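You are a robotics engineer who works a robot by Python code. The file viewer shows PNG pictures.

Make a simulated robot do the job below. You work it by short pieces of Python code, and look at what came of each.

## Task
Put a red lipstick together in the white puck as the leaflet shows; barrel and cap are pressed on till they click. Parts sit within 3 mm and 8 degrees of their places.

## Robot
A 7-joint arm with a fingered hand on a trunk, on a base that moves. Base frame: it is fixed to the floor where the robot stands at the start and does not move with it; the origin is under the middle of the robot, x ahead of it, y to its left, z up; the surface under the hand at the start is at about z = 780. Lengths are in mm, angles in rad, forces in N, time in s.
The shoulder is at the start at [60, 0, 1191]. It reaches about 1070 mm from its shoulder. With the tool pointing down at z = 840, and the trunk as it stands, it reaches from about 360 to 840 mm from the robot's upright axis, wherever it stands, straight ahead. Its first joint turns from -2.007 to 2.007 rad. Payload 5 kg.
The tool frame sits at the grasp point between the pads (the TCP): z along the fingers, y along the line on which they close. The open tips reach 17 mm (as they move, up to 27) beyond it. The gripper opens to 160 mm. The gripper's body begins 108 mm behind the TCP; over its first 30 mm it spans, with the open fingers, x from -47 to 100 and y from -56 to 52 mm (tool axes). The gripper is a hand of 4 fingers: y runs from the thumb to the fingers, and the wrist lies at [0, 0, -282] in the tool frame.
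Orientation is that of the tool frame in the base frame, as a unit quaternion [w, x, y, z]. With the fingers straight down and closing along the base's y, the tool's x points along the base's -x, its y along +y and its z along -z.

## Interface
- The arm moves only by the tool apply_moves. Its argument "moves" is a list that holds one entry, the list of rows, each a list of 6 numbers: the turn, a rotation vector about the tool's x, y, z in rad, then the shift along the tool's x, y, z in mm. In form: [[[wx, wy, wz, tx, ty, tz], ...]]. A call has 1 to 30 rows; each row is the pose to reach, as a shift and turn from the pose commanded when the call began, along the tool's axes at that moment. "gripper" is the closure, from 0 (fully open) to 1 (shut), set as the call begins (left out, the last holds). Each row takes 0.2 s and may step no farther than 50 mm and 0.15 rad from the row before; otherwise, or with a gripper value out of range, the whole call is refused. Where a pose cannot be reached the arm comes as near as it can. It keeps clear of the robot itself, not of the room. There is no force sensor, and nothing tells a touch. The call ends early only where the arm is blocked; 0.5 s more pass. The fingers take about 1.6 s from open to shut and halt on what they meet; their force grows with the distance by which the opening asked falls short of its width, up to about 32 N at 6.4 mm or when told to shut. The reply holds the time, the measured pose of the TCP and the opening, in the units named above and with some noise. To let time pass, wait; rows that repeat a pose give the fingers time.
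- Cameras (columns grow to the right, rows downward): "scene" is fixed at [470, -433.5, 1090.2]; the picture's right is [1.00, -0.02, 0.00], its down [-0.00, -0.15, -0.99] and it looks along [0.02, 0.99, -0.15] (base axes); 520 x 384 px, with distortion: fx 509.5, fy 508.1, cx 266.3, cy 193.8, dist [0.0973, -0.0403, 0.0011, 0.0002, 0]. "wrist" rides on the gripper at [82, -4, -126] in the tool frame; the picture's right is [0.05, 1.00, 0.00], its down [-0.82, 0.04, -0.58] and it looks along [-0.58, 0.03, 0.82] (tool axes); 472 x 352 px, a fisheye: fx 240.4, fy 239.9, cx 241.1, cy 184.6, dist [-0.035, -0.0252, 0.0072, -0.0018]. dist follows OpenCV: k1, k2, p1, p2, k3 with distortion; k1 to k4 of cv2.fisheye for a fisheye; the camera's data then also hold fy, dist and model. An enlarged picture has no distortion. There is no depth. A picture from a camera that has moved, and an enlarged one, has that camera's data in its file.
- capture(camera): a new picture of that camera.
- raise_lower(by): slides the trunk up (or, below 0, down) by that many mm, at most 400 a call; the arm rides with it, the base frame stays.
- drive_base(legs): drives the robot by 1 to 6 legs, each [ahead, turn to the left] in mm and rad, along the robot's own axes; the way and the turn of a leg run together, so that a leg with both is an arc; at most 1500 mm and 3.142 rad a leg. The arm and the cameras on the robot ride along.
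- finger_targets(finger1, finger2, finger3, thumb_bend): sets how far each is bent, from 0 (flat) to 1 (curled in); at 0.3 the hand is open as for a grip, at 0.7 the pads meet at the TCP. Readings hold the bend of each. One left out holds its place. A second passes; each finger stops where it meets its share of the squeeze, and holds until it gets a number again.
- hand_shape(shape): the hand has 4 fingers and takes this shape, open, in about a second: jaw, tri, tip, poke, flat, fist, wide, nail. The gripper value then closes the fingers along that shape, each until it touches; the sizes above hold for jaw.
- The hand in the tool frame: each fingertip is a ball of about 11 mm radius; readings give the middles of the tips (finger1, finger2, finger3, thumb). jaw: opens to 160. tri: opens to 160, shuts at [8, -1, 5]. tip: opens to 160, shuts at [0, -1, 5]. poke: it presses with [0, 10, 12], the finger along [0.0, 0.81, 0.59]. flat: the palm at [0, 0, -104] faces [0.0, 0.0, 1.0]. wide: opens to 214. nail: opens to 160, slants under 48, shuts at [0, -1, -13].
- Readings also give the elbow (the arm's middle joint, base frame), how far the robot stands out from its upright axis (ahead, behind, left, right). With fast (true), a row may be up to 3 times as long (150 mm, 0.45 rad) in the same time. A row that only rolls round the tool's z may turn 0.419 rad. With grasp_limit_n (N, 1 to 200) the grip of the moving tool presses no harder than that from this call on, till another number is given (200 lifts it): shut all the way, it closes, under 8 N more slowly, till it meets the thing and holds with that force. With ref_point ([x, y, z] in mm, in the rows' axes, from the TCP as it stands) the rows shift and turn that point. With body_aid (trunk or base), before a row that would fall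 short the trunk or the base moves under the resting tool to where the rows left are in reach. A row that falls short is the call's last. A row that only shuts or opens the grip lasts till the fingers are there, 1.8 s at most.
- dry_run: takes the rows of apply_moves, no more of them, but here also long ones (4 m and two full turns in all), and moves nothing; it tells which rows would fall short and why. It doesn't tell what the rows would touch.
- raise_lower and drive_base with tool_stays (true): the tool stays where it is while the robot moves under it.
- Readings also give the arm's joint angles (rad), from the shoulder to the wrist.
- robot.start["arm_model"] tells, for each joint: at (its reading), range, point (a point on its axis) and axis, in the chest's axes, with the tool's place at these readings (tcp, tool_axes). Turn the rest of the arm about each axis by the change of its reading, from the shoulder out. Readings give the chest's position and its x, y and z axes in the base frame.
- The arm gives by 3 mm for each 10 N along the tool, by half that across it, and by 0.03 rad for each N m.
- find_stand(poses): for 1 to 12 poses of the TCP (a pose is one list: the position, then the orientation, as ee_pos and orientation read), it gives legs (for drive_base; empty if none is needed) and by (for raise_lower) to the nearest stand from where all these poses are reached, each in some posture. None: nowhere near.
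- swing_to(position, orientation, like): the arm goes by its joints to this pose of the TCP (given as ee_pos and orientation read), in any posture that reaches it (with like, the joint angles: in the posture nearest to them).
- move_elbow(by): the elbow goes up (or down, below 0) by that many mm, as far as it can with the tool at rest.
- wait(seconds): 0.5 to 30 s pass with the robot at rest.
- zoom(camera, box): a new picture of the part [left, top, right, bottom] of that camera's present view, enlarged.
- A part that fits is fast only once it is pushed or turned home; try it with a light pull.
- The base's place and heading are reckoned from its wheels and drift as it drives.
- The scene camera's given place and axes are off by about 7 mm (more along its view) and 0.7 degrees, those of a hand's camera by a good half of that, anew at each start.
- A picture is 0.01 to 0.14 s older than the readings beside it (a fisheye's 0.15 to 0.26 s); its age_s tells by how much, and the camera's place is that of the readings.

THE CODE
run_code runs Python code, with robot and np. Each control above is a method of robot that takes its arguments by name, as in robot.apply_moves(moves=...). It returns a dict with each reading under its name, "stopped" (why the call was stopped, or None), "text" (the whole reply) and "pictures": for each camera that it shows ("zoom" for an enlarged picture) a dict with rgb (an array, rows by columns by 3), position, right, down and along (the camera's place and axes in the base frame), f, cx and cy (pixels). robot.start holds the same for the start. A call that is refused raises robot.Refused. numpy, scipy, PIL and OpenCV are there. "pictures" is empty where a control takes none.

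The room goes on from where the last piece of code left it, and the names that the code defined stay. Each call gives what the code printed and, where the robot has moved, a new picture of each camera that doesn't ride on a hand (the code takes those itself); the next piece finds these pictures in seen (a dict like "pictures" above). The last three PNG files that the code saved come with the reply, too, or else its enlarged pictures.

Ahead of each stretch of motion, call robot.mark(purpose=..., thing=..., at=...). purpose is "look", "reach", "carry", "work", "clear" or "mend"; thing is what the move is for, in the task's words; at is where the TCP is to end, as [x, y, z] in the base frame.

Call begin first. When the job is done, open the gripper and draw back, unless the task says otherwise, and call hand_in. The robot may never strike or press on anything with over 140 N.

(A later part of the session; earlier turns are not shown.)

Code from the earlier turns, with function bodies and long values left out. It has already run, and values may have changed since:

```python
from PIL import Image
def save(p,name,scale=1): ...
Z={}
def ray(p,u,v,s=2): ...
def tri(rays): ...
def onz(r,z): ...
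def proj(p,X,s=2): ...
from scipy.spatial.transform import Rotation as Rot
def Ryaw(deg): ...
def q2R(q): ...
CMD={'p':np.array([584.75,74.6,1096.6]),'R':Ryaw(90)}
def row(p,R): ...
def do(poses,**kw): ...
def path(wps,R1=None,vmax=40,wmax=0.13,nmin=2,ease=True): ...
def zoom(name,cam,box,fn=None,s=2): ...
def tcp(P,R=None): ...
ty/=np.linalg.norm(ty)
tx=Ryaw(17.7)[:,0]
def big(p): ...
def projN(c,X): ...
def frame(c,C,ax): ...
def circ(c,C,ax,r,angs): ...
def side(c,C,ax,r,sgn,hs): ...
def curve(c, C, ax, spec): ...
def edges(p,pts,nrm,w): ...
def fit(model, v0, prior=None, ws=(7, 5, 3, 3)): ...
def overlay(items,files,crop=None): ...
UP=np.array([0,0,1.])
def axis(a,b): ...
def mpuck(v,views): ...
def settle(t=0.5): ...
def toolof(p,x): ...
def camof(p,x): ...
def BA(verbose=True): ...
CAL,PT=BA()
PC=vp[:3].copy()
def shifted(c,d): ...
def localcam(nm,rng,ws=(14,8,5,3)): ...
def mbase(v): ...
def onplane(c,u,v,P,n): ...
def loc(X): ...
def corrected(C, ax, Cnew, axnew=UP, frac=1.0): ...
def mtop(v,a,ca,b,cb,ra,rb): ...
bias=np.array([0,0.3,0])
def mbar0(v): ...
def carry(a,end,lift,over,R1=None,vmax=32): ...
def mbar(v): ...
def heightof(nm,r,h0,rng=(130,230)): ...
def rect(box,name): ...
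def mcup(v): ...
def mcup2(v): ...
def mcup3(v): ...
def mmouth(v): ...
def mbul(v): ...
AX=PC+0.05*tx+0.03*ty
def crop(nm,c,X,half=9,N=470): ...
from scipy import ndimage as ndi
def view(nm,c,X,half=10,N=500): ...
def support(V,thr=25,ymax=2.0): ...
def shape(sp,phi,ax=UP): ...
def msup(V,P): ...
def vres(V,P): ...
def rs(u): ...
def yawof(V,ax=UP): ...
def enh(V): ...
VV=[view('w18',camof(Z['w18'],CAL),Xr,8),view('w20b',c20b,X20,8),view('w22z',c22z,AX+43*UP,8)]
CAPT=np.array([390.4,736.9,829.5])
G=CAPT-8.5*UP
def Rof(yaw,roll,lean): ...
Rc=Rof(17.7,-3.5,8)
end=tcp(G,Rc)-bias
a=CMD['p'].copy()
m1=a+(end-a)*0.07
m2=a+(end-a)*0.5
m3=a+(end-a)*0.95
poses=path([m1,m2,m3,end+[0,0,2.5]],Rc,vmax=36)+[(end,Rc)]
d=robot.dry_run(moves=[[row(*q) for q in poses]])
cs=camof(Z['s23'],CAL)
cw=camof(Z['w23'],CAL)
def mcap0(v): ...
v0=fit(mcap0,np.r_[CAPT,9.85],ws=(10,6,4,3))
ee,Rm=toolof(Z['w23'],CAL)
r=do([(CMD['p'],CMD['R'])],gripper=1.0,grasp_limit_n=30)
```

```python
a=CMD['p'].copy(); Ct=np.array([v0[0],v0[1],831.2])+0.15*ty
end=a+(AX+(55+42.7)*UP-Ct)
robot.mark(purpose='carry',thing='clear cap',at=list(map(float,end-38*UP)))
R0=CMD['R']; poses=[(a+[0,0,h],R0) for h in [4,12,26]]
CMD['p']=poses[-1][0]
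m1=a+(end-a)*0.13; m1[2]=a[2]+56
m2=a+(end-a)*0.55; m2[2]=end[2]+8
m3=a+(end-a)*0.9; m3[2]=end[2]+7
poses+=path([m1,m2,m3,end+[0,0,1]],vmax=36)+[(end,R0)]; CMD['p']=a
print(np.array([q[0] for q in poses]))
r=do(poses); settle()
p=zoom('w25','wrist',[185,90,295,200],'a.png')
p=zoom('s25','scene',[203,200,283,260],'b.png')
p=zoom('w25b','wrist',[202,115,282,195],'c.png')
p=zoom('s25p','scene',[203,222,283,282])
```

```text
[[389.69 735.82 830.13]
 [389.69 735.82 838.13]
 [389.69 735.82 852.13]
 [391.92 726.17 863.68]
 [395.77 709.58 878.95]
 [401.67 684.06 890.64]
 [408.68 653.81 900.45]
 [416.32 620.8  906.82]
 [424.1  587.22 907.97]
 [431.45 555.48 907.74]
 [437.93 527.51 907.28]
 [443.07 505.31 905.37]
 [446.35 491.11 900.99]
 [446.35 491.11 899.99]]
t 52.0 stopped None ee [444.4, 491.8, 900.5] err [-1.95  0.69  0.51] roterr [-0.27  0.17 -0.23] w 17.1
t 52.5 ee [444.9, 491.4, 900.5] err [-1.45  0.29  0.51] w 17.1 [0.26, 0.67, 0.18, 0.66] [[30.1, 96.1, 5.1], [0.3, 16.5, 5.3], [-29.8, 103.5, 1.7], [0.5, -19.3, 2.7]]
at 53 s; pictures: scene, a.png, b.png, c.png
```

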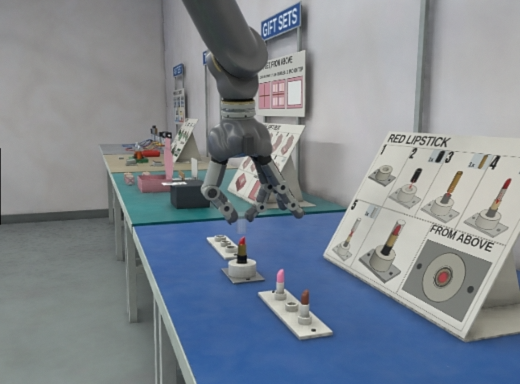

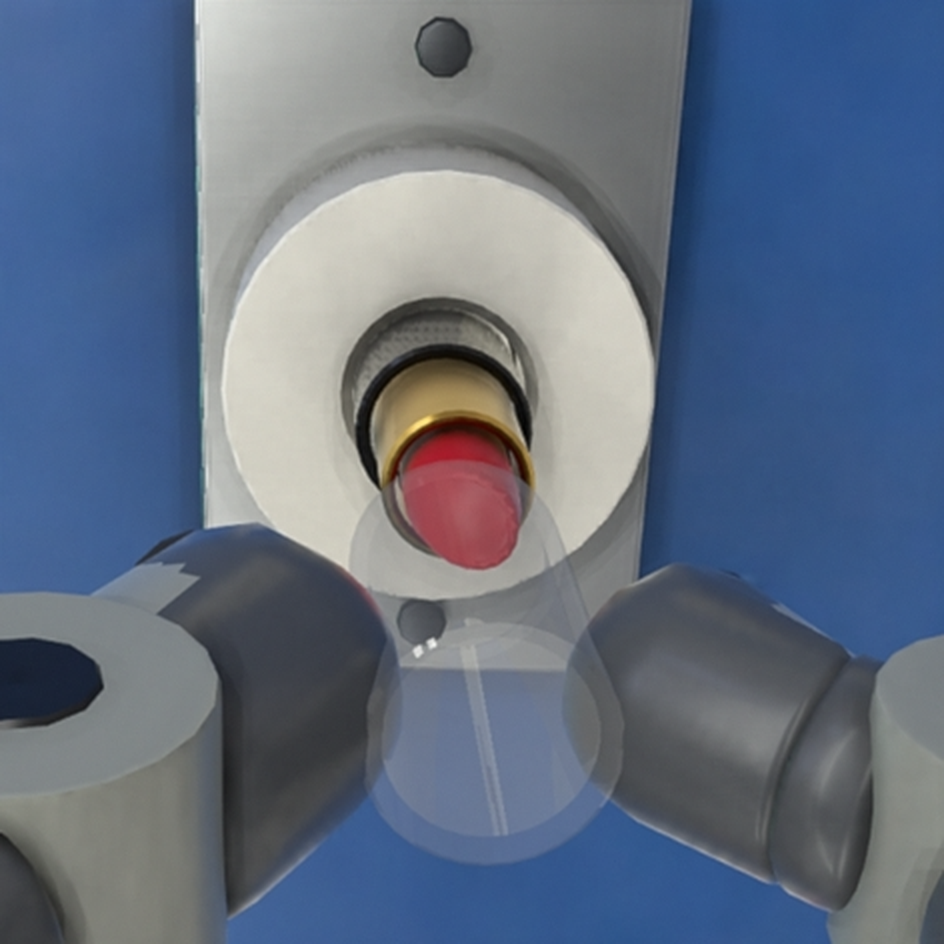

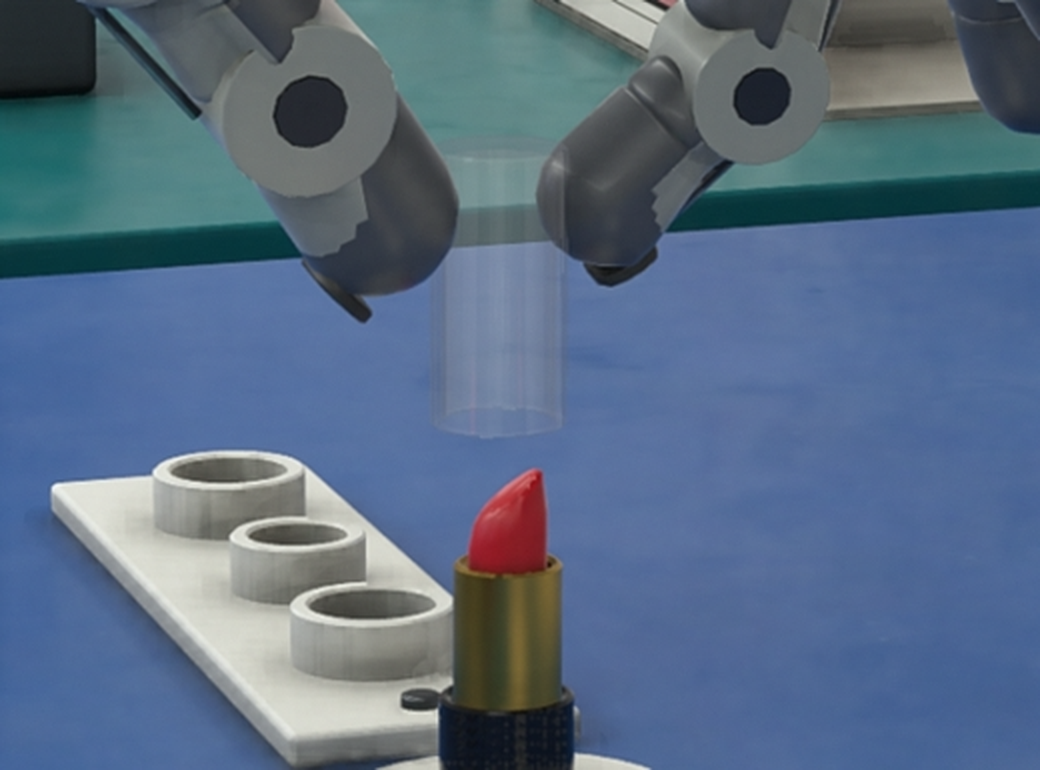

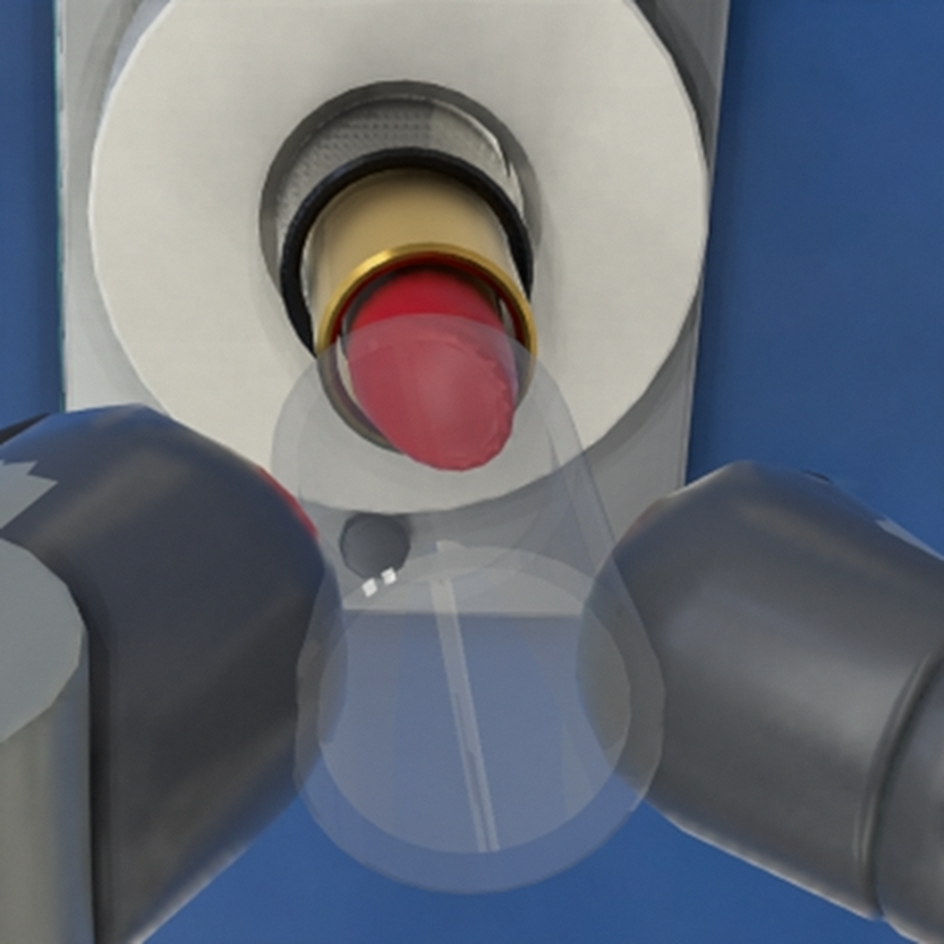

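```python
csp=localcam('s25p',[(-100,100)]); cs=dict(csp); cs.update(f=Z['s25']['f'],cx=Z['s25']['cx'],cy=Z['s25']['cy'])
cw=localcam('w25',[(-130,130)])
def mmouth(v):
    C=PC+v[0]*tx+v[1]*ty+v[2]*UP
    return [('s25',cs,C,UP,s) for s in [('s',7.9,1,-14,-2),('s',7.9,-1,-14,-2),('c',-19.9,9.8,100,120),('c',-19.9,9.8,-120,-100)]]+[('w25',cw,C,UP,s) for s in [('c',-0.5,7.9,60,85),('c',-0.5,7.9,-85,-60),('c',-19.9,9.85,-90,90)]]
vm=fit(mmouth,[0,0,36.1],prior=lambda v:[(v[2]-36.1)/0.05],ws=(5,3,3)); print('mouth',vm)
def mcap(v):
    C=PC+v[0]*tx+v[1]*ty+v[2]*UP; ax=axis(v[3],v[4]); r=v[5]; L=v[6]
    return [('s25',cs,C,ax,s) for s in [('c',0.1,r-0.1,-60,60),('s',r,1,2,22),('s',r,-1,2,20),('c',L-0.1,r-0.2,140,220)]]+\
           [('w25',cw,C,ax,s) for s in [('c',0.2,r,-80,80),('s',r,-1,2,14),('c',L-0.3,r,110,250)]]
vb=fit(mcap,[0,-1.5,56.5,0,0.8,9.8,41.5],ws=(10,6,4,3,3)); print(vb)
overlay(mcap(vb)+mmouth(vm),{'s25':'a.png','w25':'b.png'})
```

```text
fit rms 0.2892556859104301
s25p shift [ 0.07 -0.06 -0.01]
fit rms 0.7096296897098356
w25 shift [-0.16  0.8   0.06]
fit rms 1.1846990382425706
mouth [ 0.17 -0.17 35.87]
fit rms 0.6193167277524455
[-0.56 -1.27 57.53 -0.34  0.68  9.98 40.65]
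at 53 s; pictures: a.png, b.png
```

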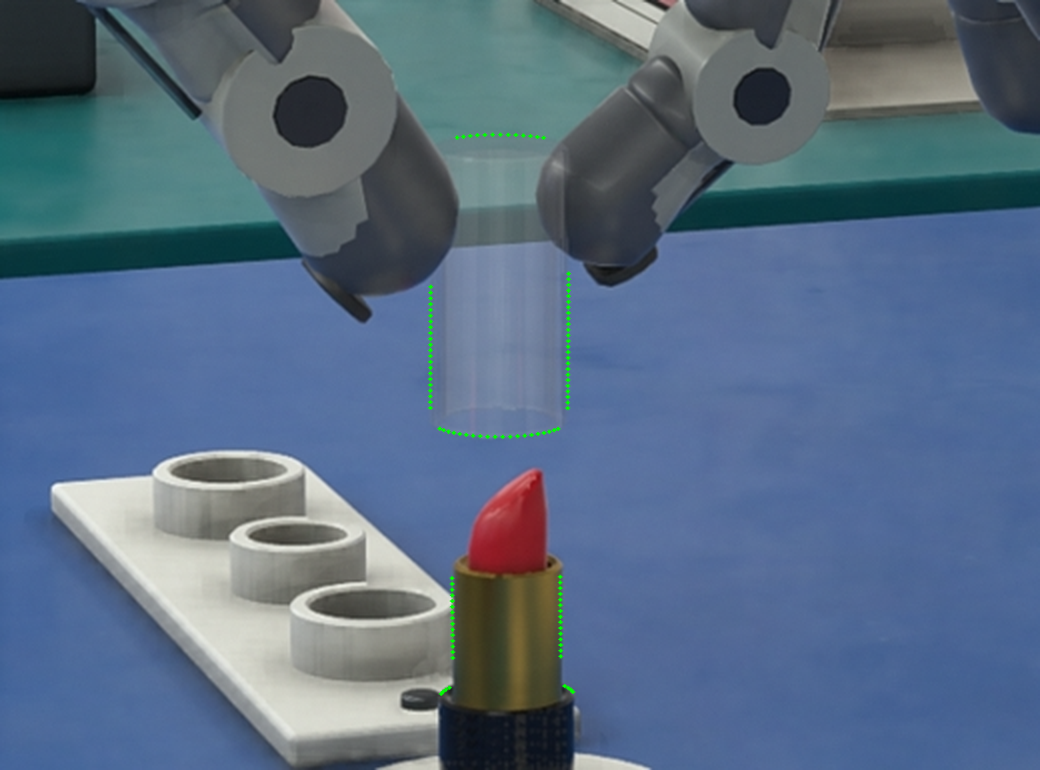

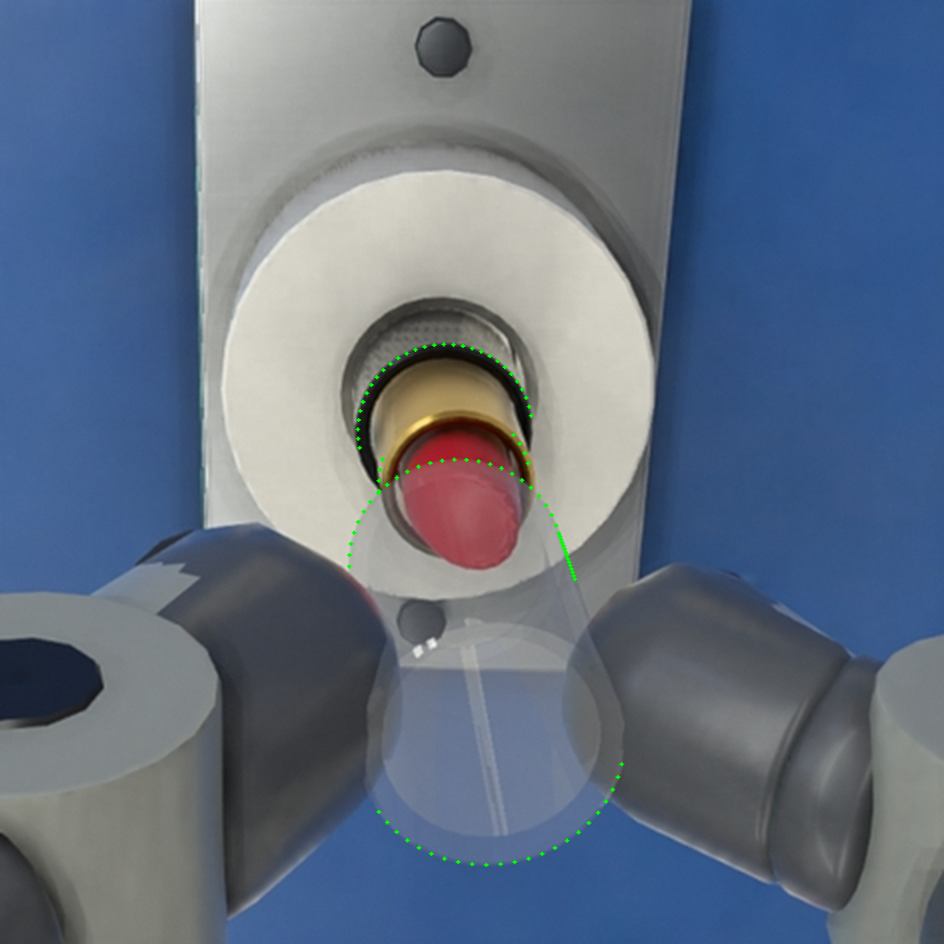

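```python
AX=PC+0.1*tx-0.08*ty
C=PC+vb[0]*tx+vb[1]*ty+vb[2]*UP; ax=axis(vb[3],vb[4])
poses=[corrected(C,ax,AX+UP*h,frac=f) for h,f in [(54.5,0.6),(50,1),(45,1),(40.5,1),(38.5,1)]]
robot.mark(purpose='carry',thing='clear cap',at=list(map(float,poses[-1][0]-20*UP)))
r=do(poses); settle()
p=zoom('w26','wrist',[185,90,295,200])
p=zoom('s26','scene',[203,212,283,272])
cs=localcam('s26',[(-100,100)]); cw=localcam('w26',[(-110,110)])
def mcap(v):
    C=PC+v[0]*tx+v[1]*ty+v[2]*UP; ax=axis(v[3],v[4]); r=v[5]; L=v[6]
    return [('s26',cs,C,ax,s) for s in [('c',0.1,r-0.1,-45,45),('s',r,1,2,22),('s',r,-1,2,20),('c',L-0.1,r-0.2,140,220)]]+\
           [('w26',cw,C,ax,s) for s in [('c',0.2,r,-80,80),('s',r,-1,2,14),('c',L-0.3,r,110,250)]]
vb2=fit(mcap,[0,0,38.5,0,0,9.95,40.6],ws=(8,5,3,3)); print(vb2)
overlay(mcap(vb2),{'s26':'a.png','w26':'b.png'})
```

```text
t 54.0 stopped None ee [446.4, 491.9, 881.6] err [-0.43 -0.28  0.64] roterr [-0.28  0.16 -0.13] w 17.1
t 54.5 ee [446.4, 492.2, 881.2] err [-0.43  0.02  0.24] w 17.1 [0.26, 0.67, 0.18, 0.66] [[30.1, 96.1, 5.1], [0.3, 16.5, 5.3], [-29.8, 103.5, 1.7], [0.5, -19.3, 2.7]]
fit rms 0.29216045917309863
s26 shift [ 0.07 -0.04 -0.01]
fit rms 0.3223853809309145
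w26 shift [-0.14  0.44 -0.01]
fit rms 0.7647224921136232
[ 1.34  0.21 38.54 -1.81  0.32  9.76 40.9 ]
at 54 s; pictures: scene, a.png, b.png
```

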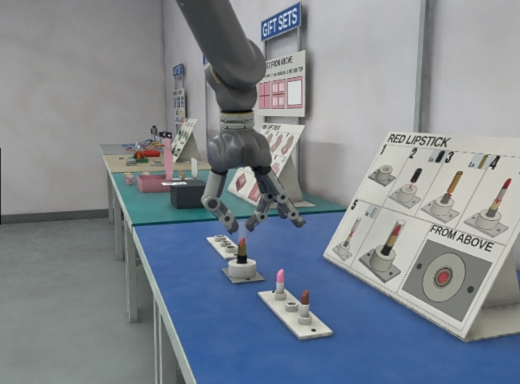

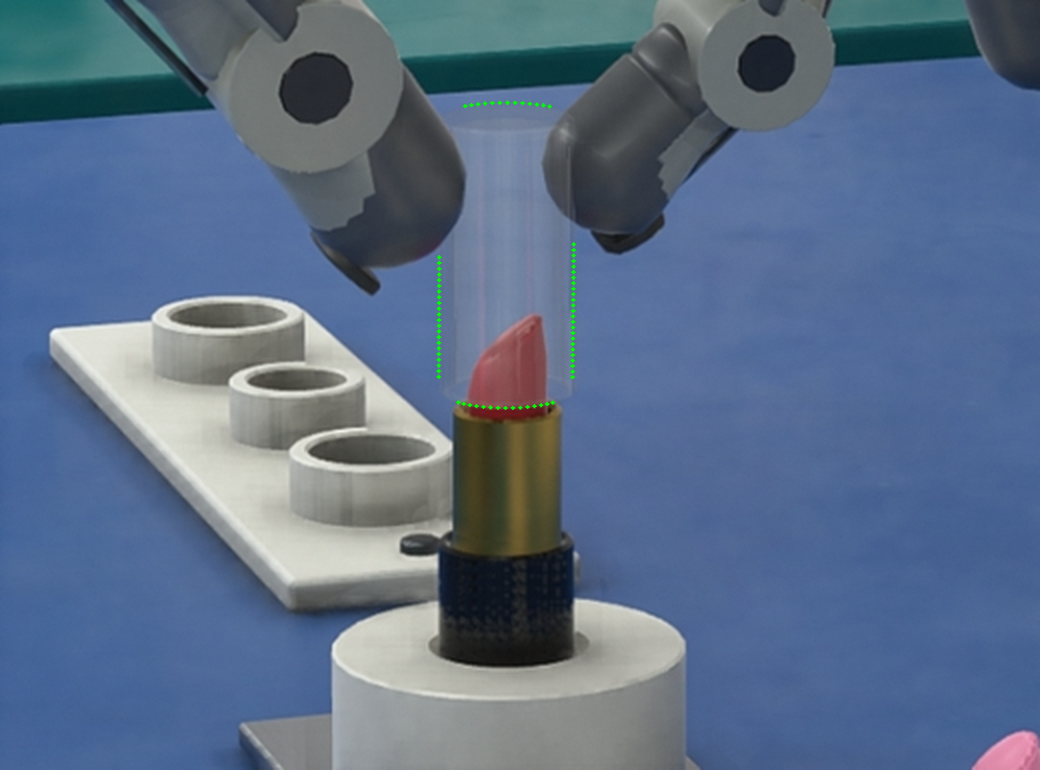

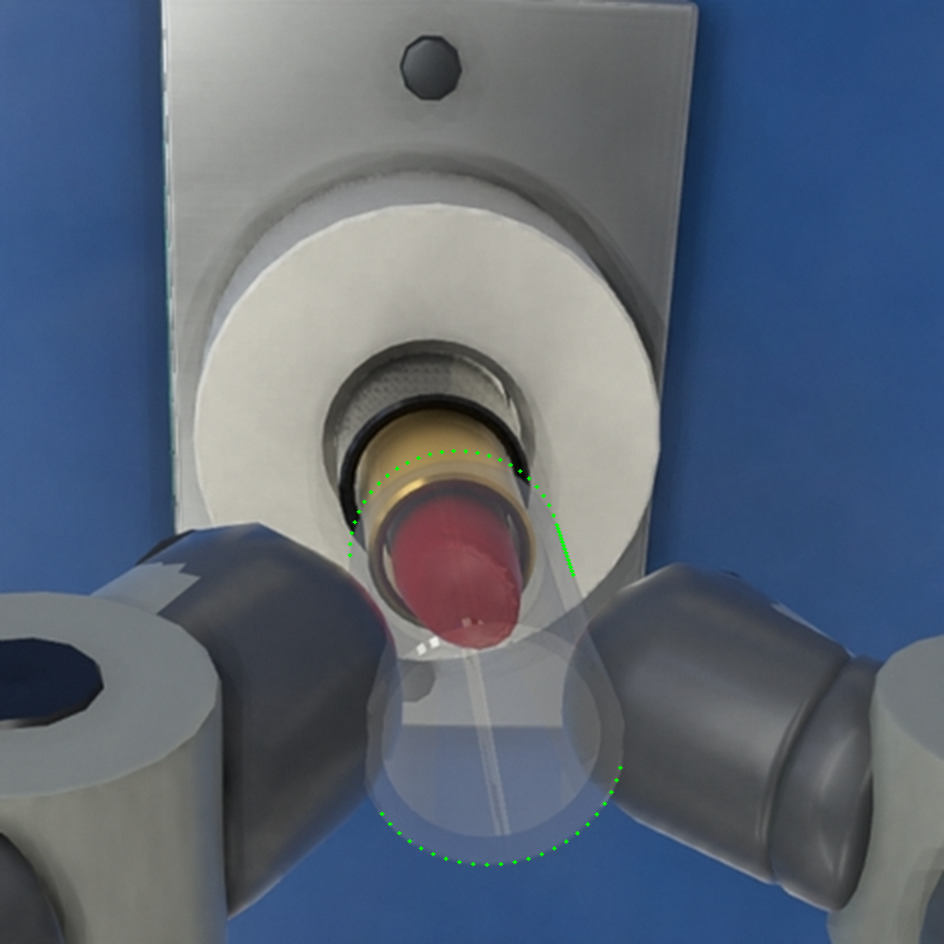

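```python
a_=big(Z['w25'])[400:900,290:690]; b_=big(Z['w26'])[400:900,290:690]
Image.fromarray(np.hstack([a_,b_]).astype(np.uint8)).resize((1600,1000),Image.LANCZOS).save('a.png')
def mcap2(v):
    C=PC+v[0]*tx+v[1]*ty+v[2]*UP; ax=axis(v[3],v[4]); r=9.95; L=40.6
    return [('s26',cs,C,ax,s) for s in [('c',0.1,r-0.1,-45,45),('s',r,1,2,22),('s',r,-1,2,20),('c',L-0.1,r-0.2,140,220)]]+\
           [('w26',cw,C,ax,s) for s in [('c',0.2,r,-80,80),('s',r,-1,2,14),('c',L-0.3,r,110,250)]]
vb2=fit(mcap2,[0.1,0.3,38.7,0,0],ws=(3,2,2)); print(vb2)
overlay(mcap2(vb2),{'w26':'b.png'})
```

```text
fit rms 0.32964310237848227
[ 0.38  0.4  38.61 -0.14 -0.03]
at 54 s; pictures: a.png, b.png
```

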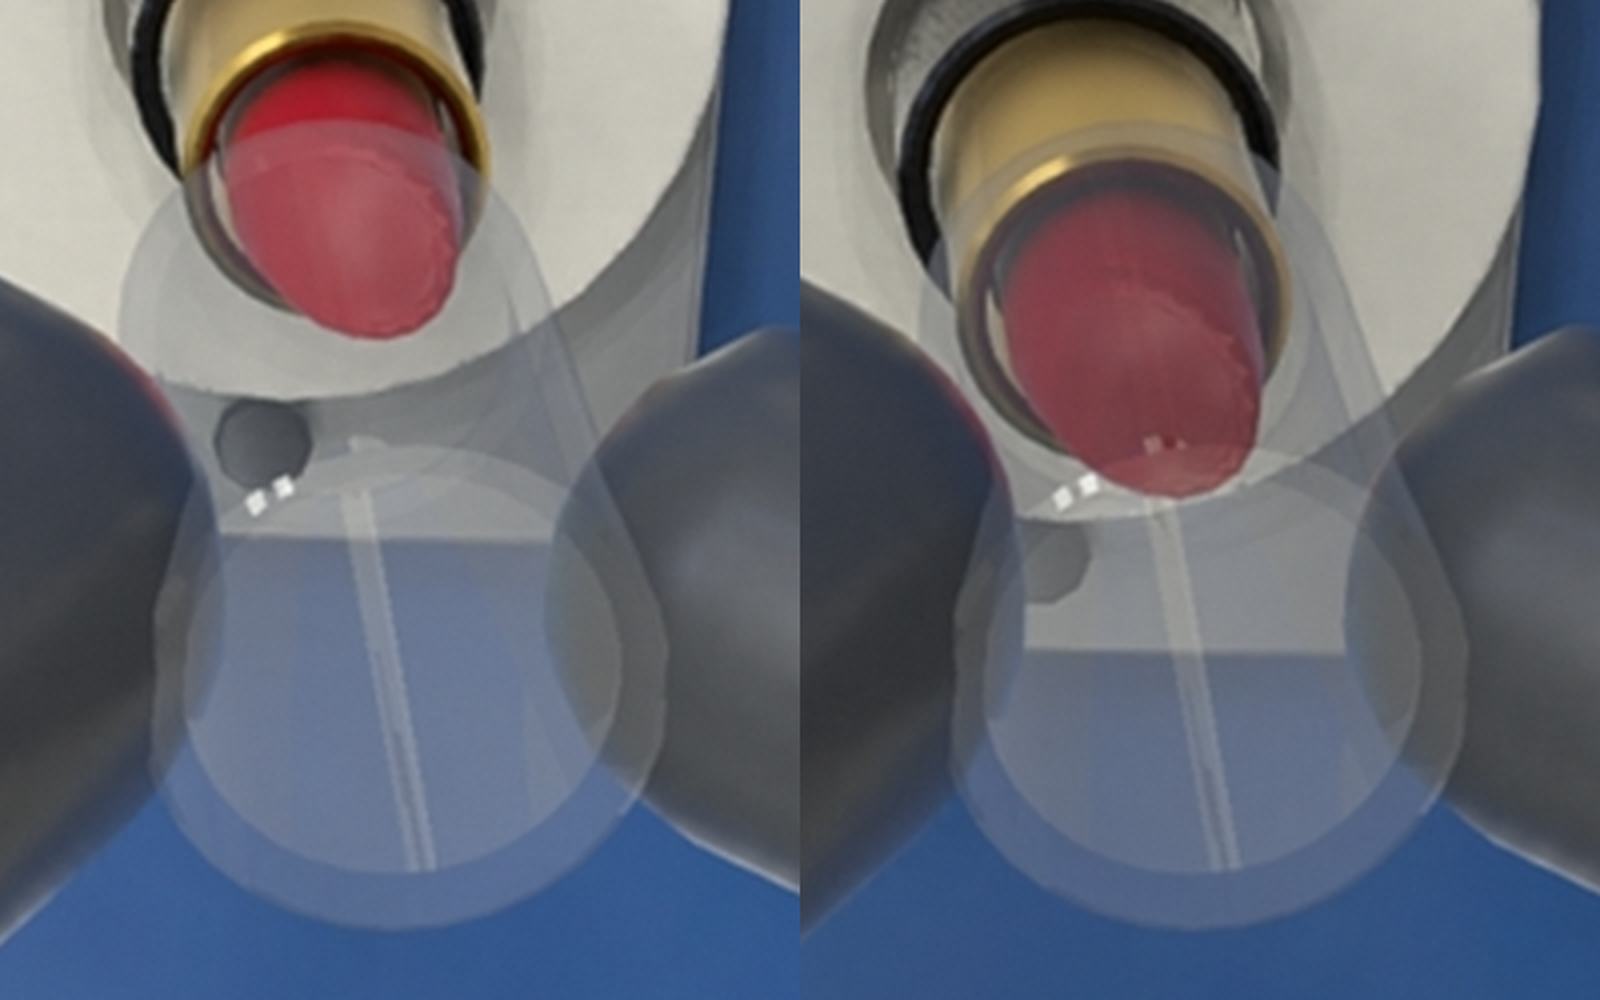

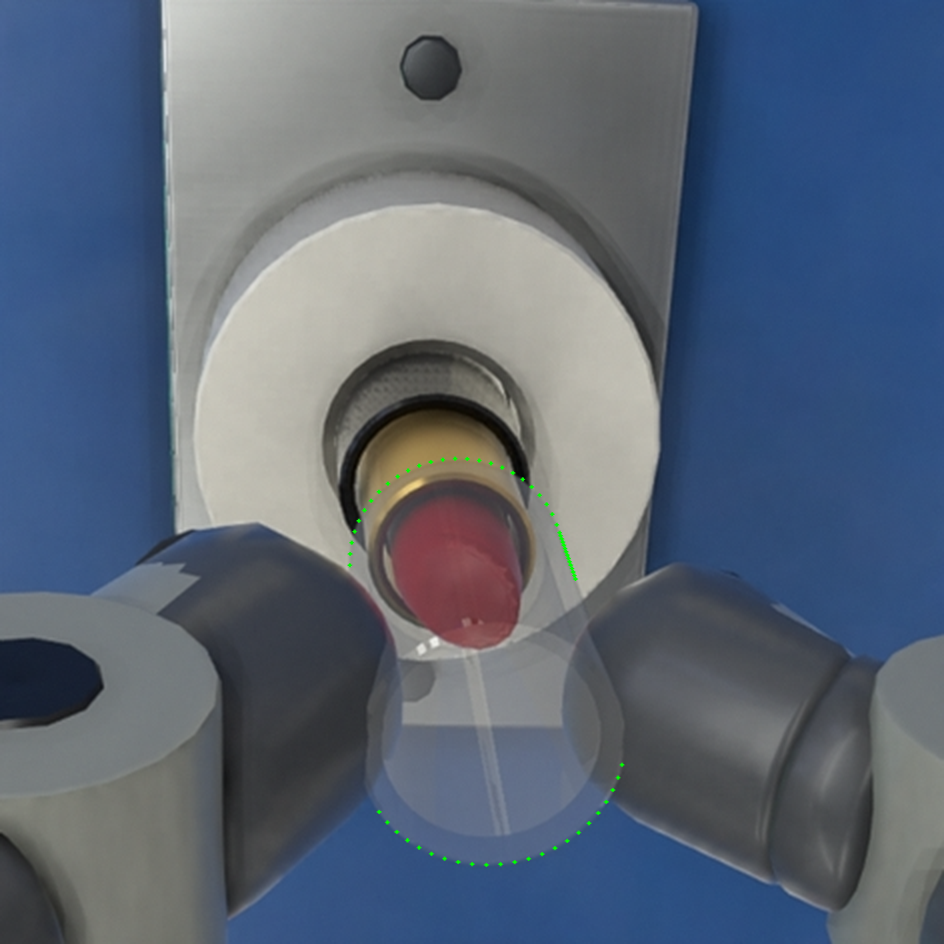

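```python
P26=CMD['p']-0.3*tx-0.45*ty; R26=CMD['R'].copy()
r=do([(P26-UP*h,R26) for h in [0.8,2.3,4,6.5,9.5]])
p=zoom('w27','wrist',[185,100,295,210],'a.png')
p=zoom('s27','scene',[203,215,283,275],'b.png')
```

```text
t 55.9 stopped None ee [447.9, 491.3, 870.9] err [ 1.41 -0.45 -0.56] roterr [-0.28  0.16 -0.13] w 17.1
at 56 s; pictures: scene, a.png, b.png
```

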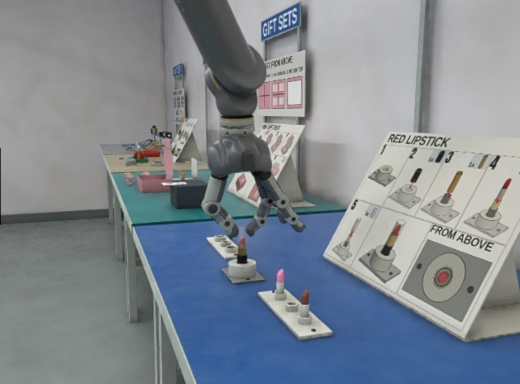

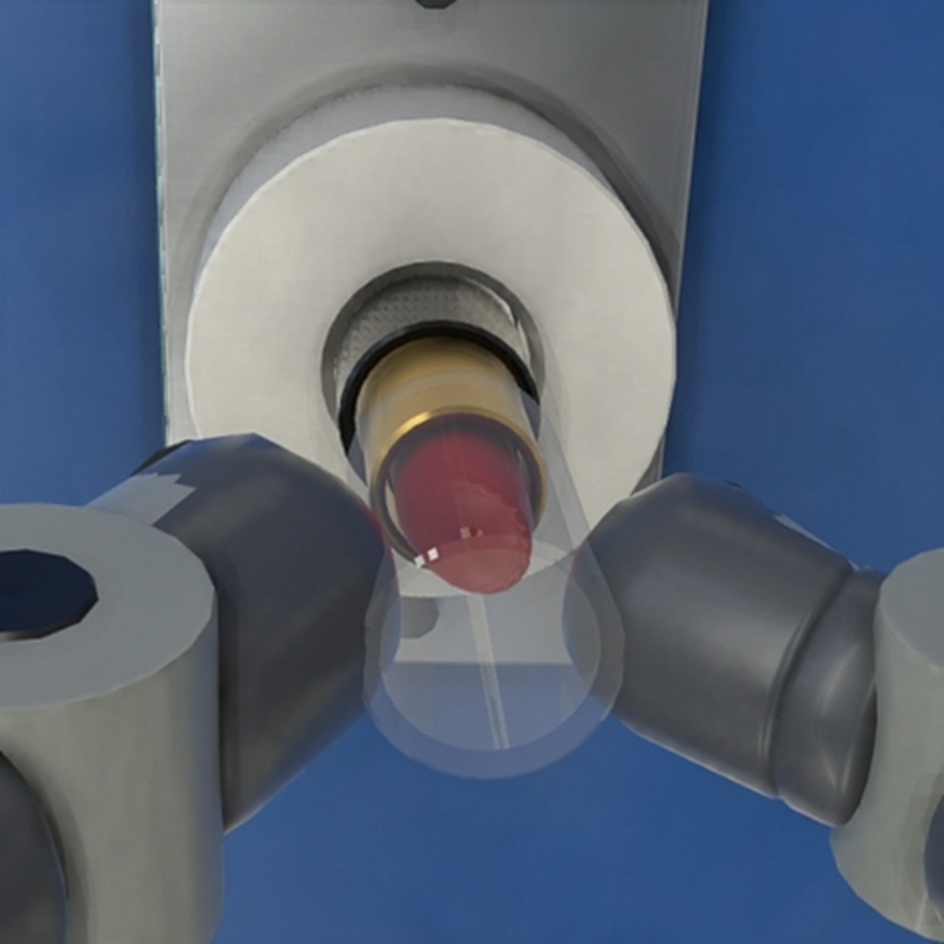

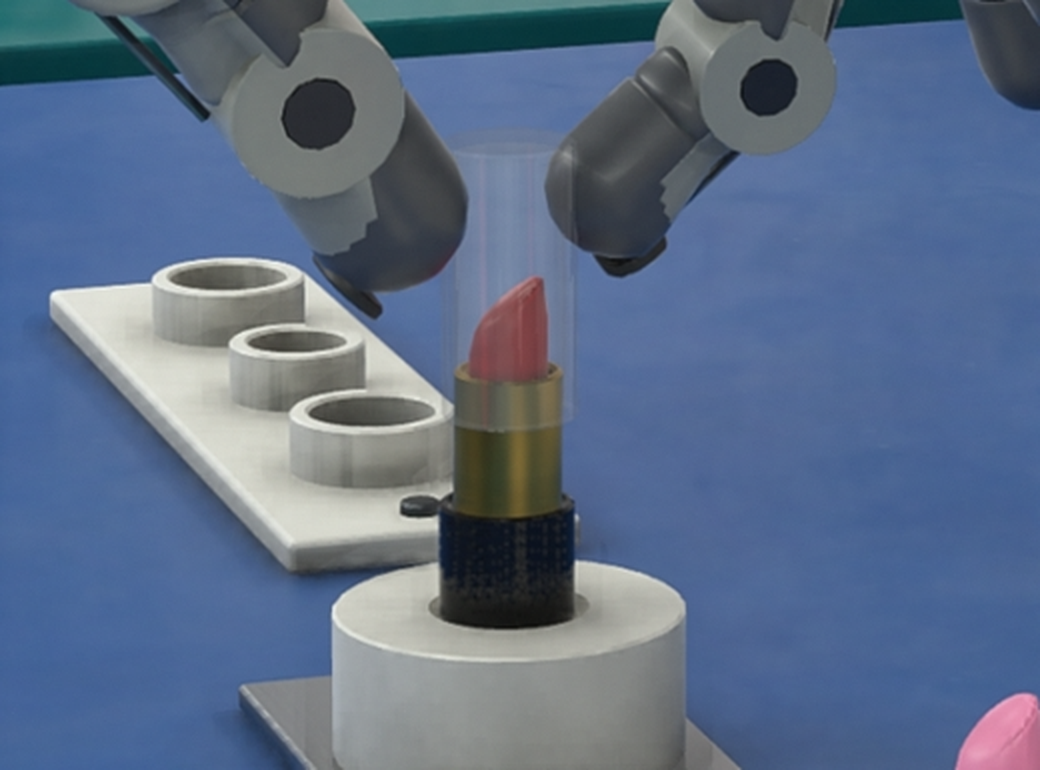

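```python
P26=P26-0.2*ty
robot.mark(purpose='work',thing='clear cap',at=list(map(float,P26-23*UP)))
r=do([(P26-UP*h,R26) for h in [13,17,20,22.5,24.5,26.5,28,29]])
print(r['fingertips'])
p=zoom('w28','wrist',[195,115,285,205],'a.png')
p=zoom('s28','scene',[203,218,283,278],'b.png')
print(heightof('s28',9.75,57.5,(140,220)))
```

```text
t 57.8 stopped None ee [447.4, 492.0, 857.7] err [1.1  0.31 5.74] roterr [ 0.   -0.03 -0.3 ] w 17.6
[[30.1, 96.1, 5.1], [0.3, 16.5, 5.3], [-29.6, 102.1, 2.1], [0.6, -18.1, 2.3]]
fit rms 0.11650966231346789
[57.13 -0.01]
at 58 s; pictures: scene, a.png, b.png
```

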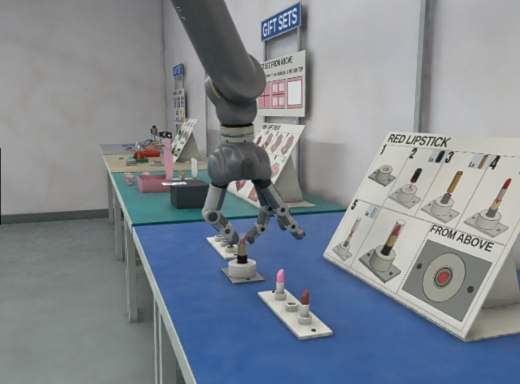

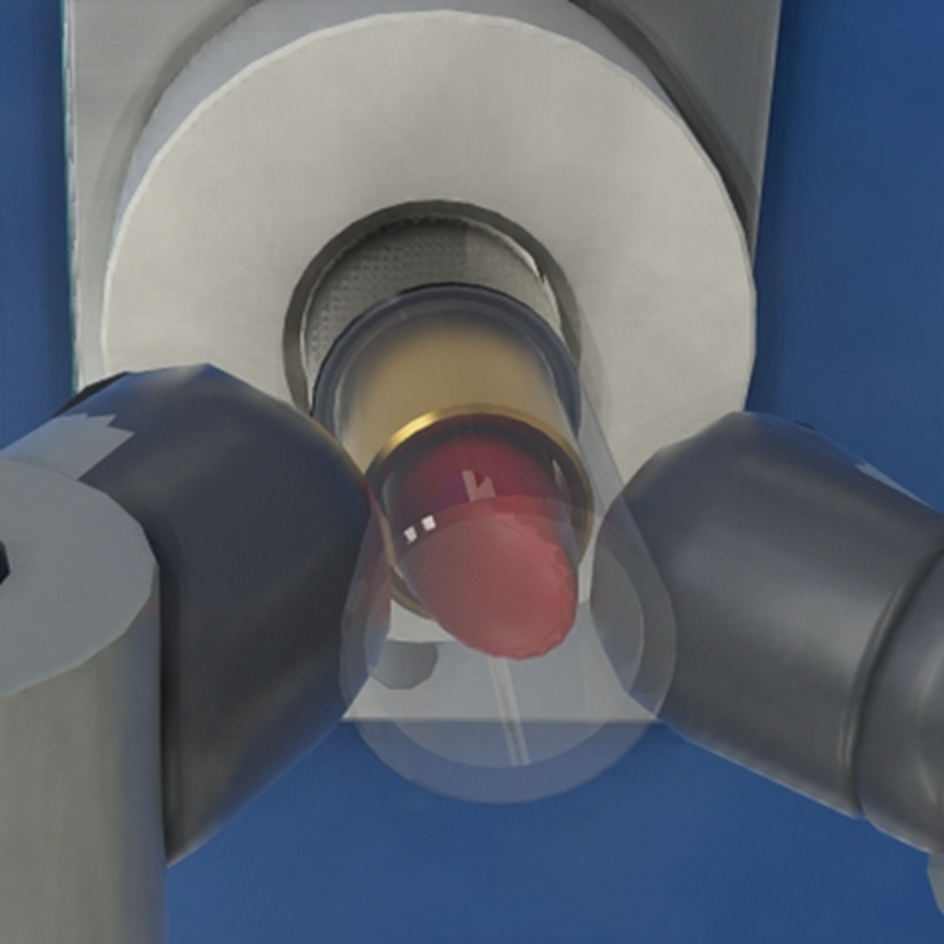

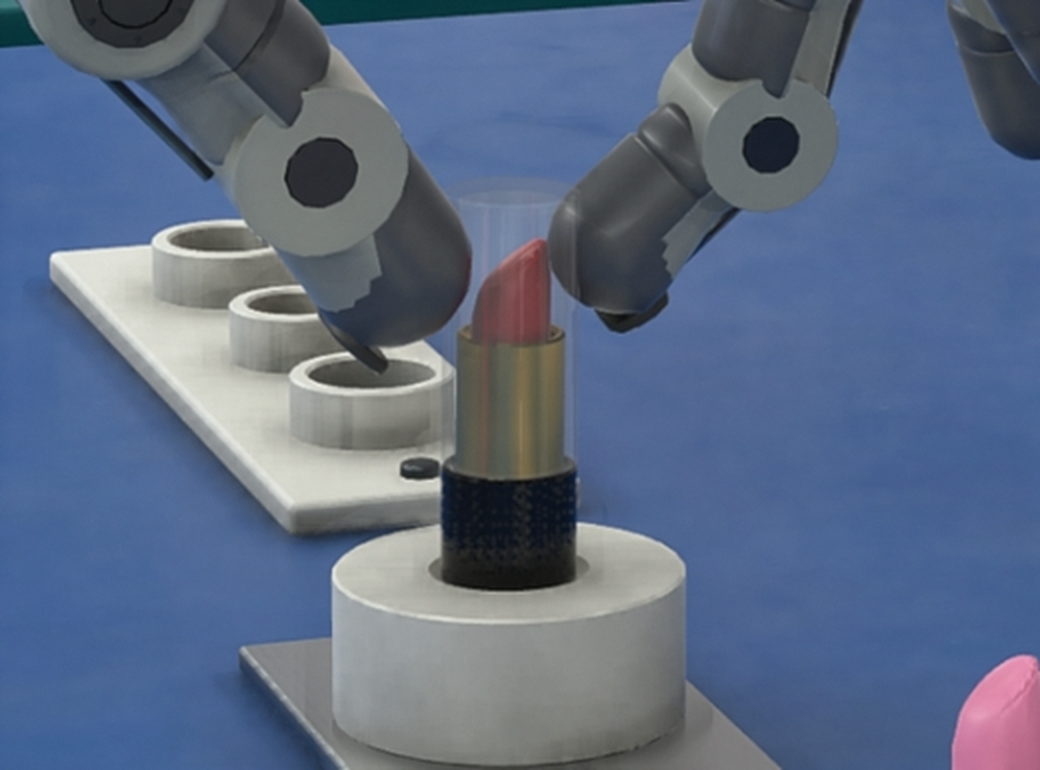

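```python
p=zoom('s28z','scene',[226,242,258,266],'b.png')
cw=localcam('w28',[(-85,85)])
p=zoom('w28z','wrist',[218,148,268,188])
def withz(c,nm): 
    q=dict(c); q.update(f=Z[nm]['f'],cx=Z[nm]['cx'],cy=Z[nm]['cy']); return q
V=view('w28z',withz(cw,'w28z'),AX+43*UP,8); print(np.degrees(np.arctan2(V['v'][1],V['v'][0])),np.degrees(np.arcsin(-V['v'][2])))
def enh2(V,k=16):
    r_=V['im'][...,0]; hp=ndi.gaussian_filter(r_,2)-ndi.gaussian_filter(r_,14)
    return np.repeat(np.clip(128+hp*k,0,255).astype(np.uint8)[...,None],3,2)
Image.fromarray(np.hstack([enh2(VV[2],9),enh2(V),np.clip(V['im']*1.2,0,255).astype(np.uint8)])).save('a.png')
```

```text
fit rms 0.7929430618603703
w28 shift [-0.11  1.16 -0.35]
-59.34345780568965 65.98011176122878
at 58 s; pictures: b.png, a.png
```

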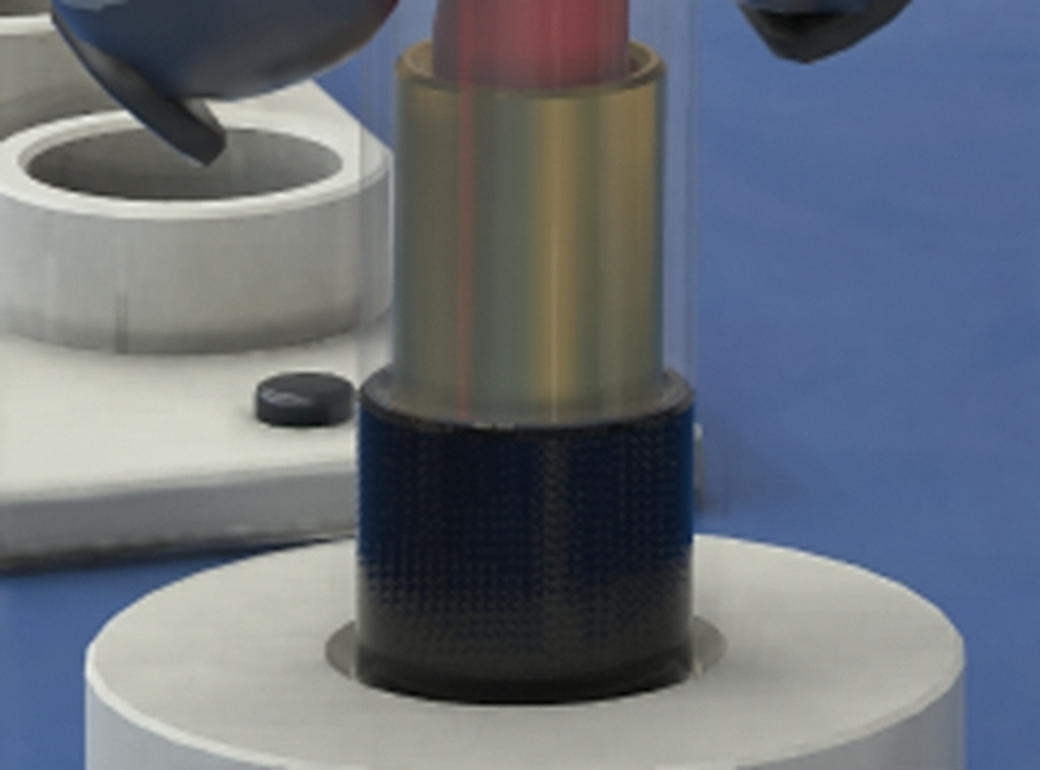

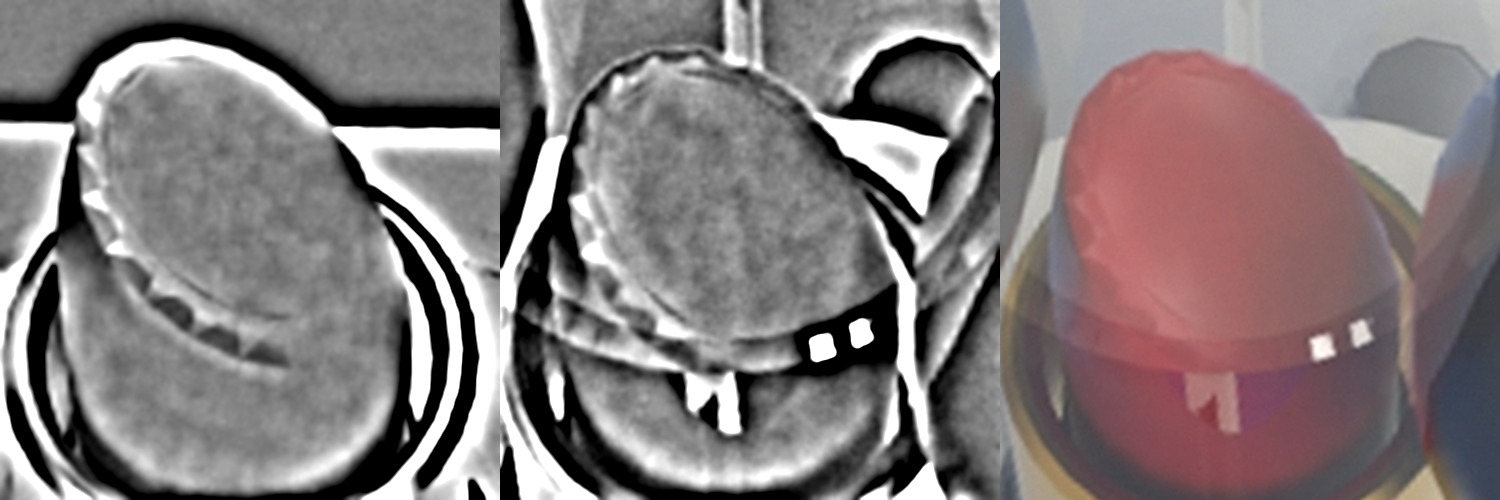

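```python
def turned(h,deg):
    D=Rot.from_rotvec(UP*np.radians(deg)).as_matrix(); p=P26-UP*h-0.2*ty
    return PC+D@(p-PC),D@R26
poses=[turned(h,d) for h,d in [(26,0),(23,0),(21,2),(20,5),(19.3,8.5),(19,11)]]
robot.mark(purpose='work',thing='clear cap',at=list(map(float,poses[-1][0])))
r=do(poses)
p=zoom('s29','scene',[203,218,283,278],'b.png')
print(heightof('s29',9.75,60,(140,220)))
p=zoom('w29','wrist',[195,115,285,205],'c.png'); p=zoom('w29z','wrist',[218,148,268,188])
cw=localcam('w29',[(-85,85)])
V=view('w29z',withz(cw,'w29z'),AX+46*UP,8); print(np.degrees(np.arctan2(V['v'][1],V['v'][0])),np.degrees(np.arcsin(-V['v'][2])))
Image.fromarray(np.hstack([enh2(V),np.clip(V['im']*1.2,0,255).astype(np.uint8)])).save('a.png')
```

```text
t 59.2 stopped None ee [446.9, 490.2, 862.5] err [ 0.84 -1.26  0.54] roterr [-0.1  -0.31 -0.13] w 17.1
fit rms 0.6848765964974812
[56.52 -0.07]
fit rms 0.44565835434480044
w29 shift [-0.24 -0.1   0.01]
-47.41011545853186 66.2384310575154
at 59 s; pictures: scene, b.png, c.png, a.png
```

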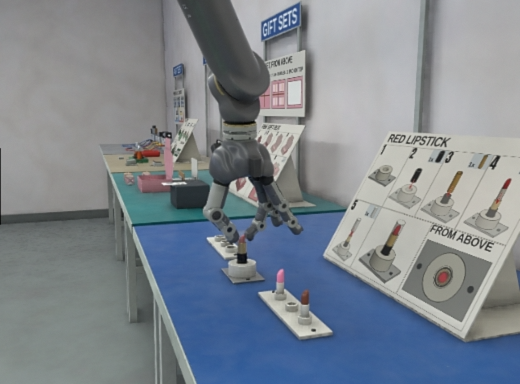

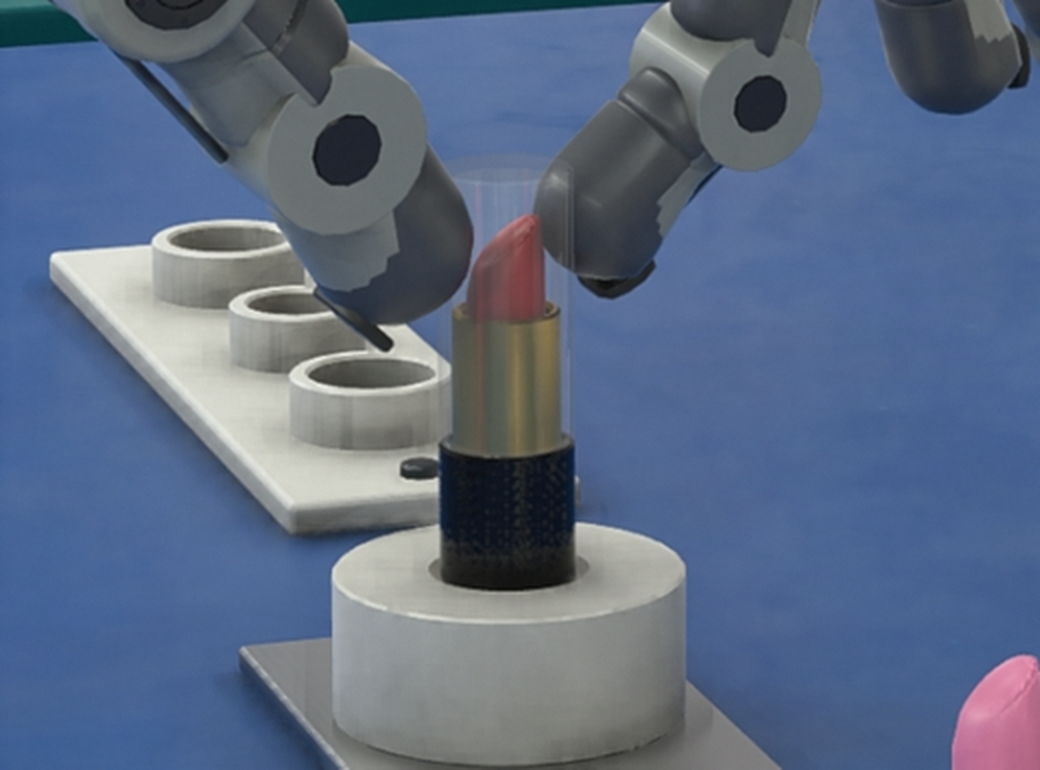

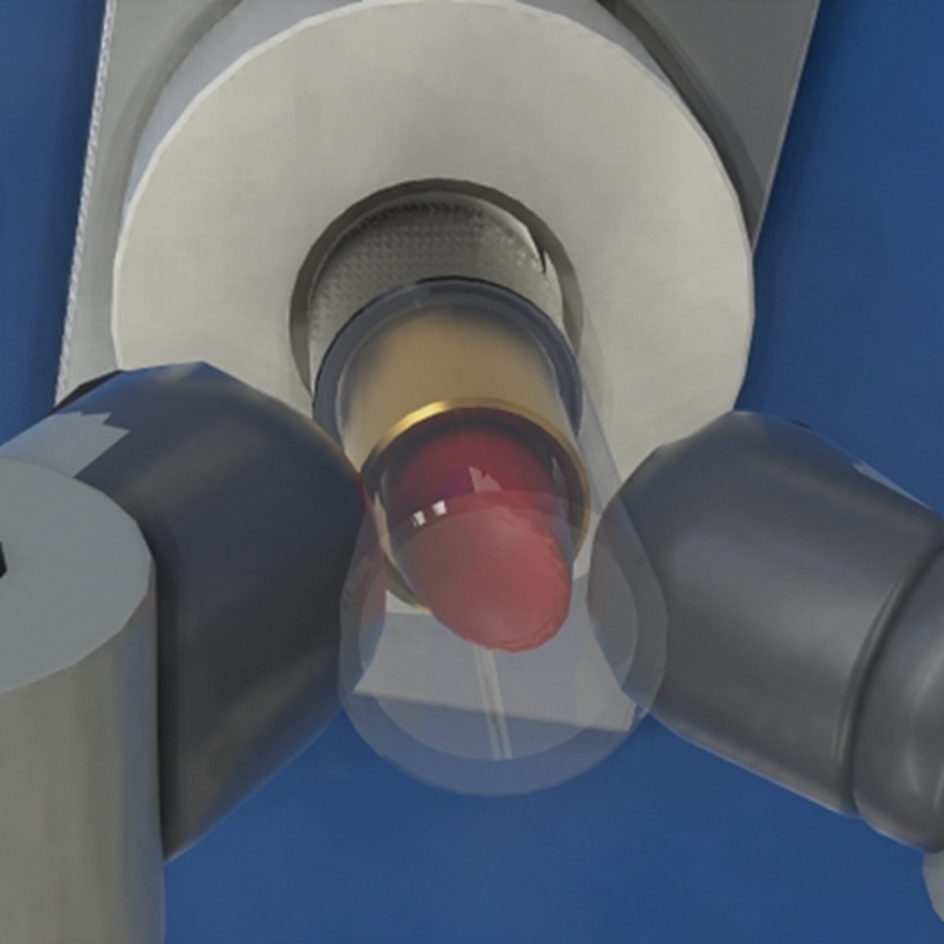

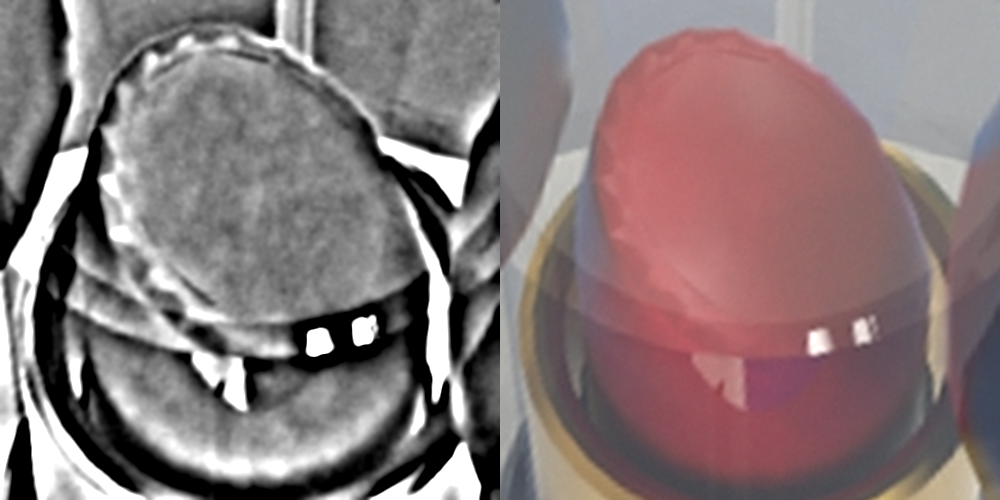

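```python
poses=[turned(h,11) for h in [21.3,22.9]]
robot.mark(purpose='carry',thing='red lipstick',at=list(map(float,poses[-1][0])))
r=do(poses)
robot.mark(purpose='clear',thing='red lipstick',at=list(map(float,CMD['p'])))
r=do([(CMD['p'],CMD['R'])],gripper=0.72)
p=zoom('s30','scene',[203,218,283,278],'b.png')
p=zoom('w30','wrist',[195,115,285,205],'c.png'); p=zoom('w30z','wrist',[218,146,268,186])
cw=localcam('w30',[(-85,85)])
V=view('w30z',withz(cw,'w30z'),AX+43*UP,8); print(np.degrees(np.arctan2(V['v'][1],V['v'][0])),np.degrees(np.arcsin(-V['v'][2])))
Image.fromarray(np.hstack([enh2(V),np.clip(V['im']*1.2,0,255).astype(np.uint8)])).save('a.png')
```

```text
t 59.7 stopped None ee [446.6, 491.2, 857.7] err [ 0.54 -0.26 -0.36] roterr [-0.08 -0.05 -0.26] w 17.1
t 61.2 stopped None ee [446.6, 491.2, 857.7] err [ 0.54 -0.26 -0.36] roterr [-0.08 -0.05 -0.26] w 45.8
fit rms 0.544233409840806
w30 shift [-0.08  0.54 -0.11]
-47.91360513027892 66.21211260065316
at 61 s; pictures: scene, b.png, c.png, a.png
```

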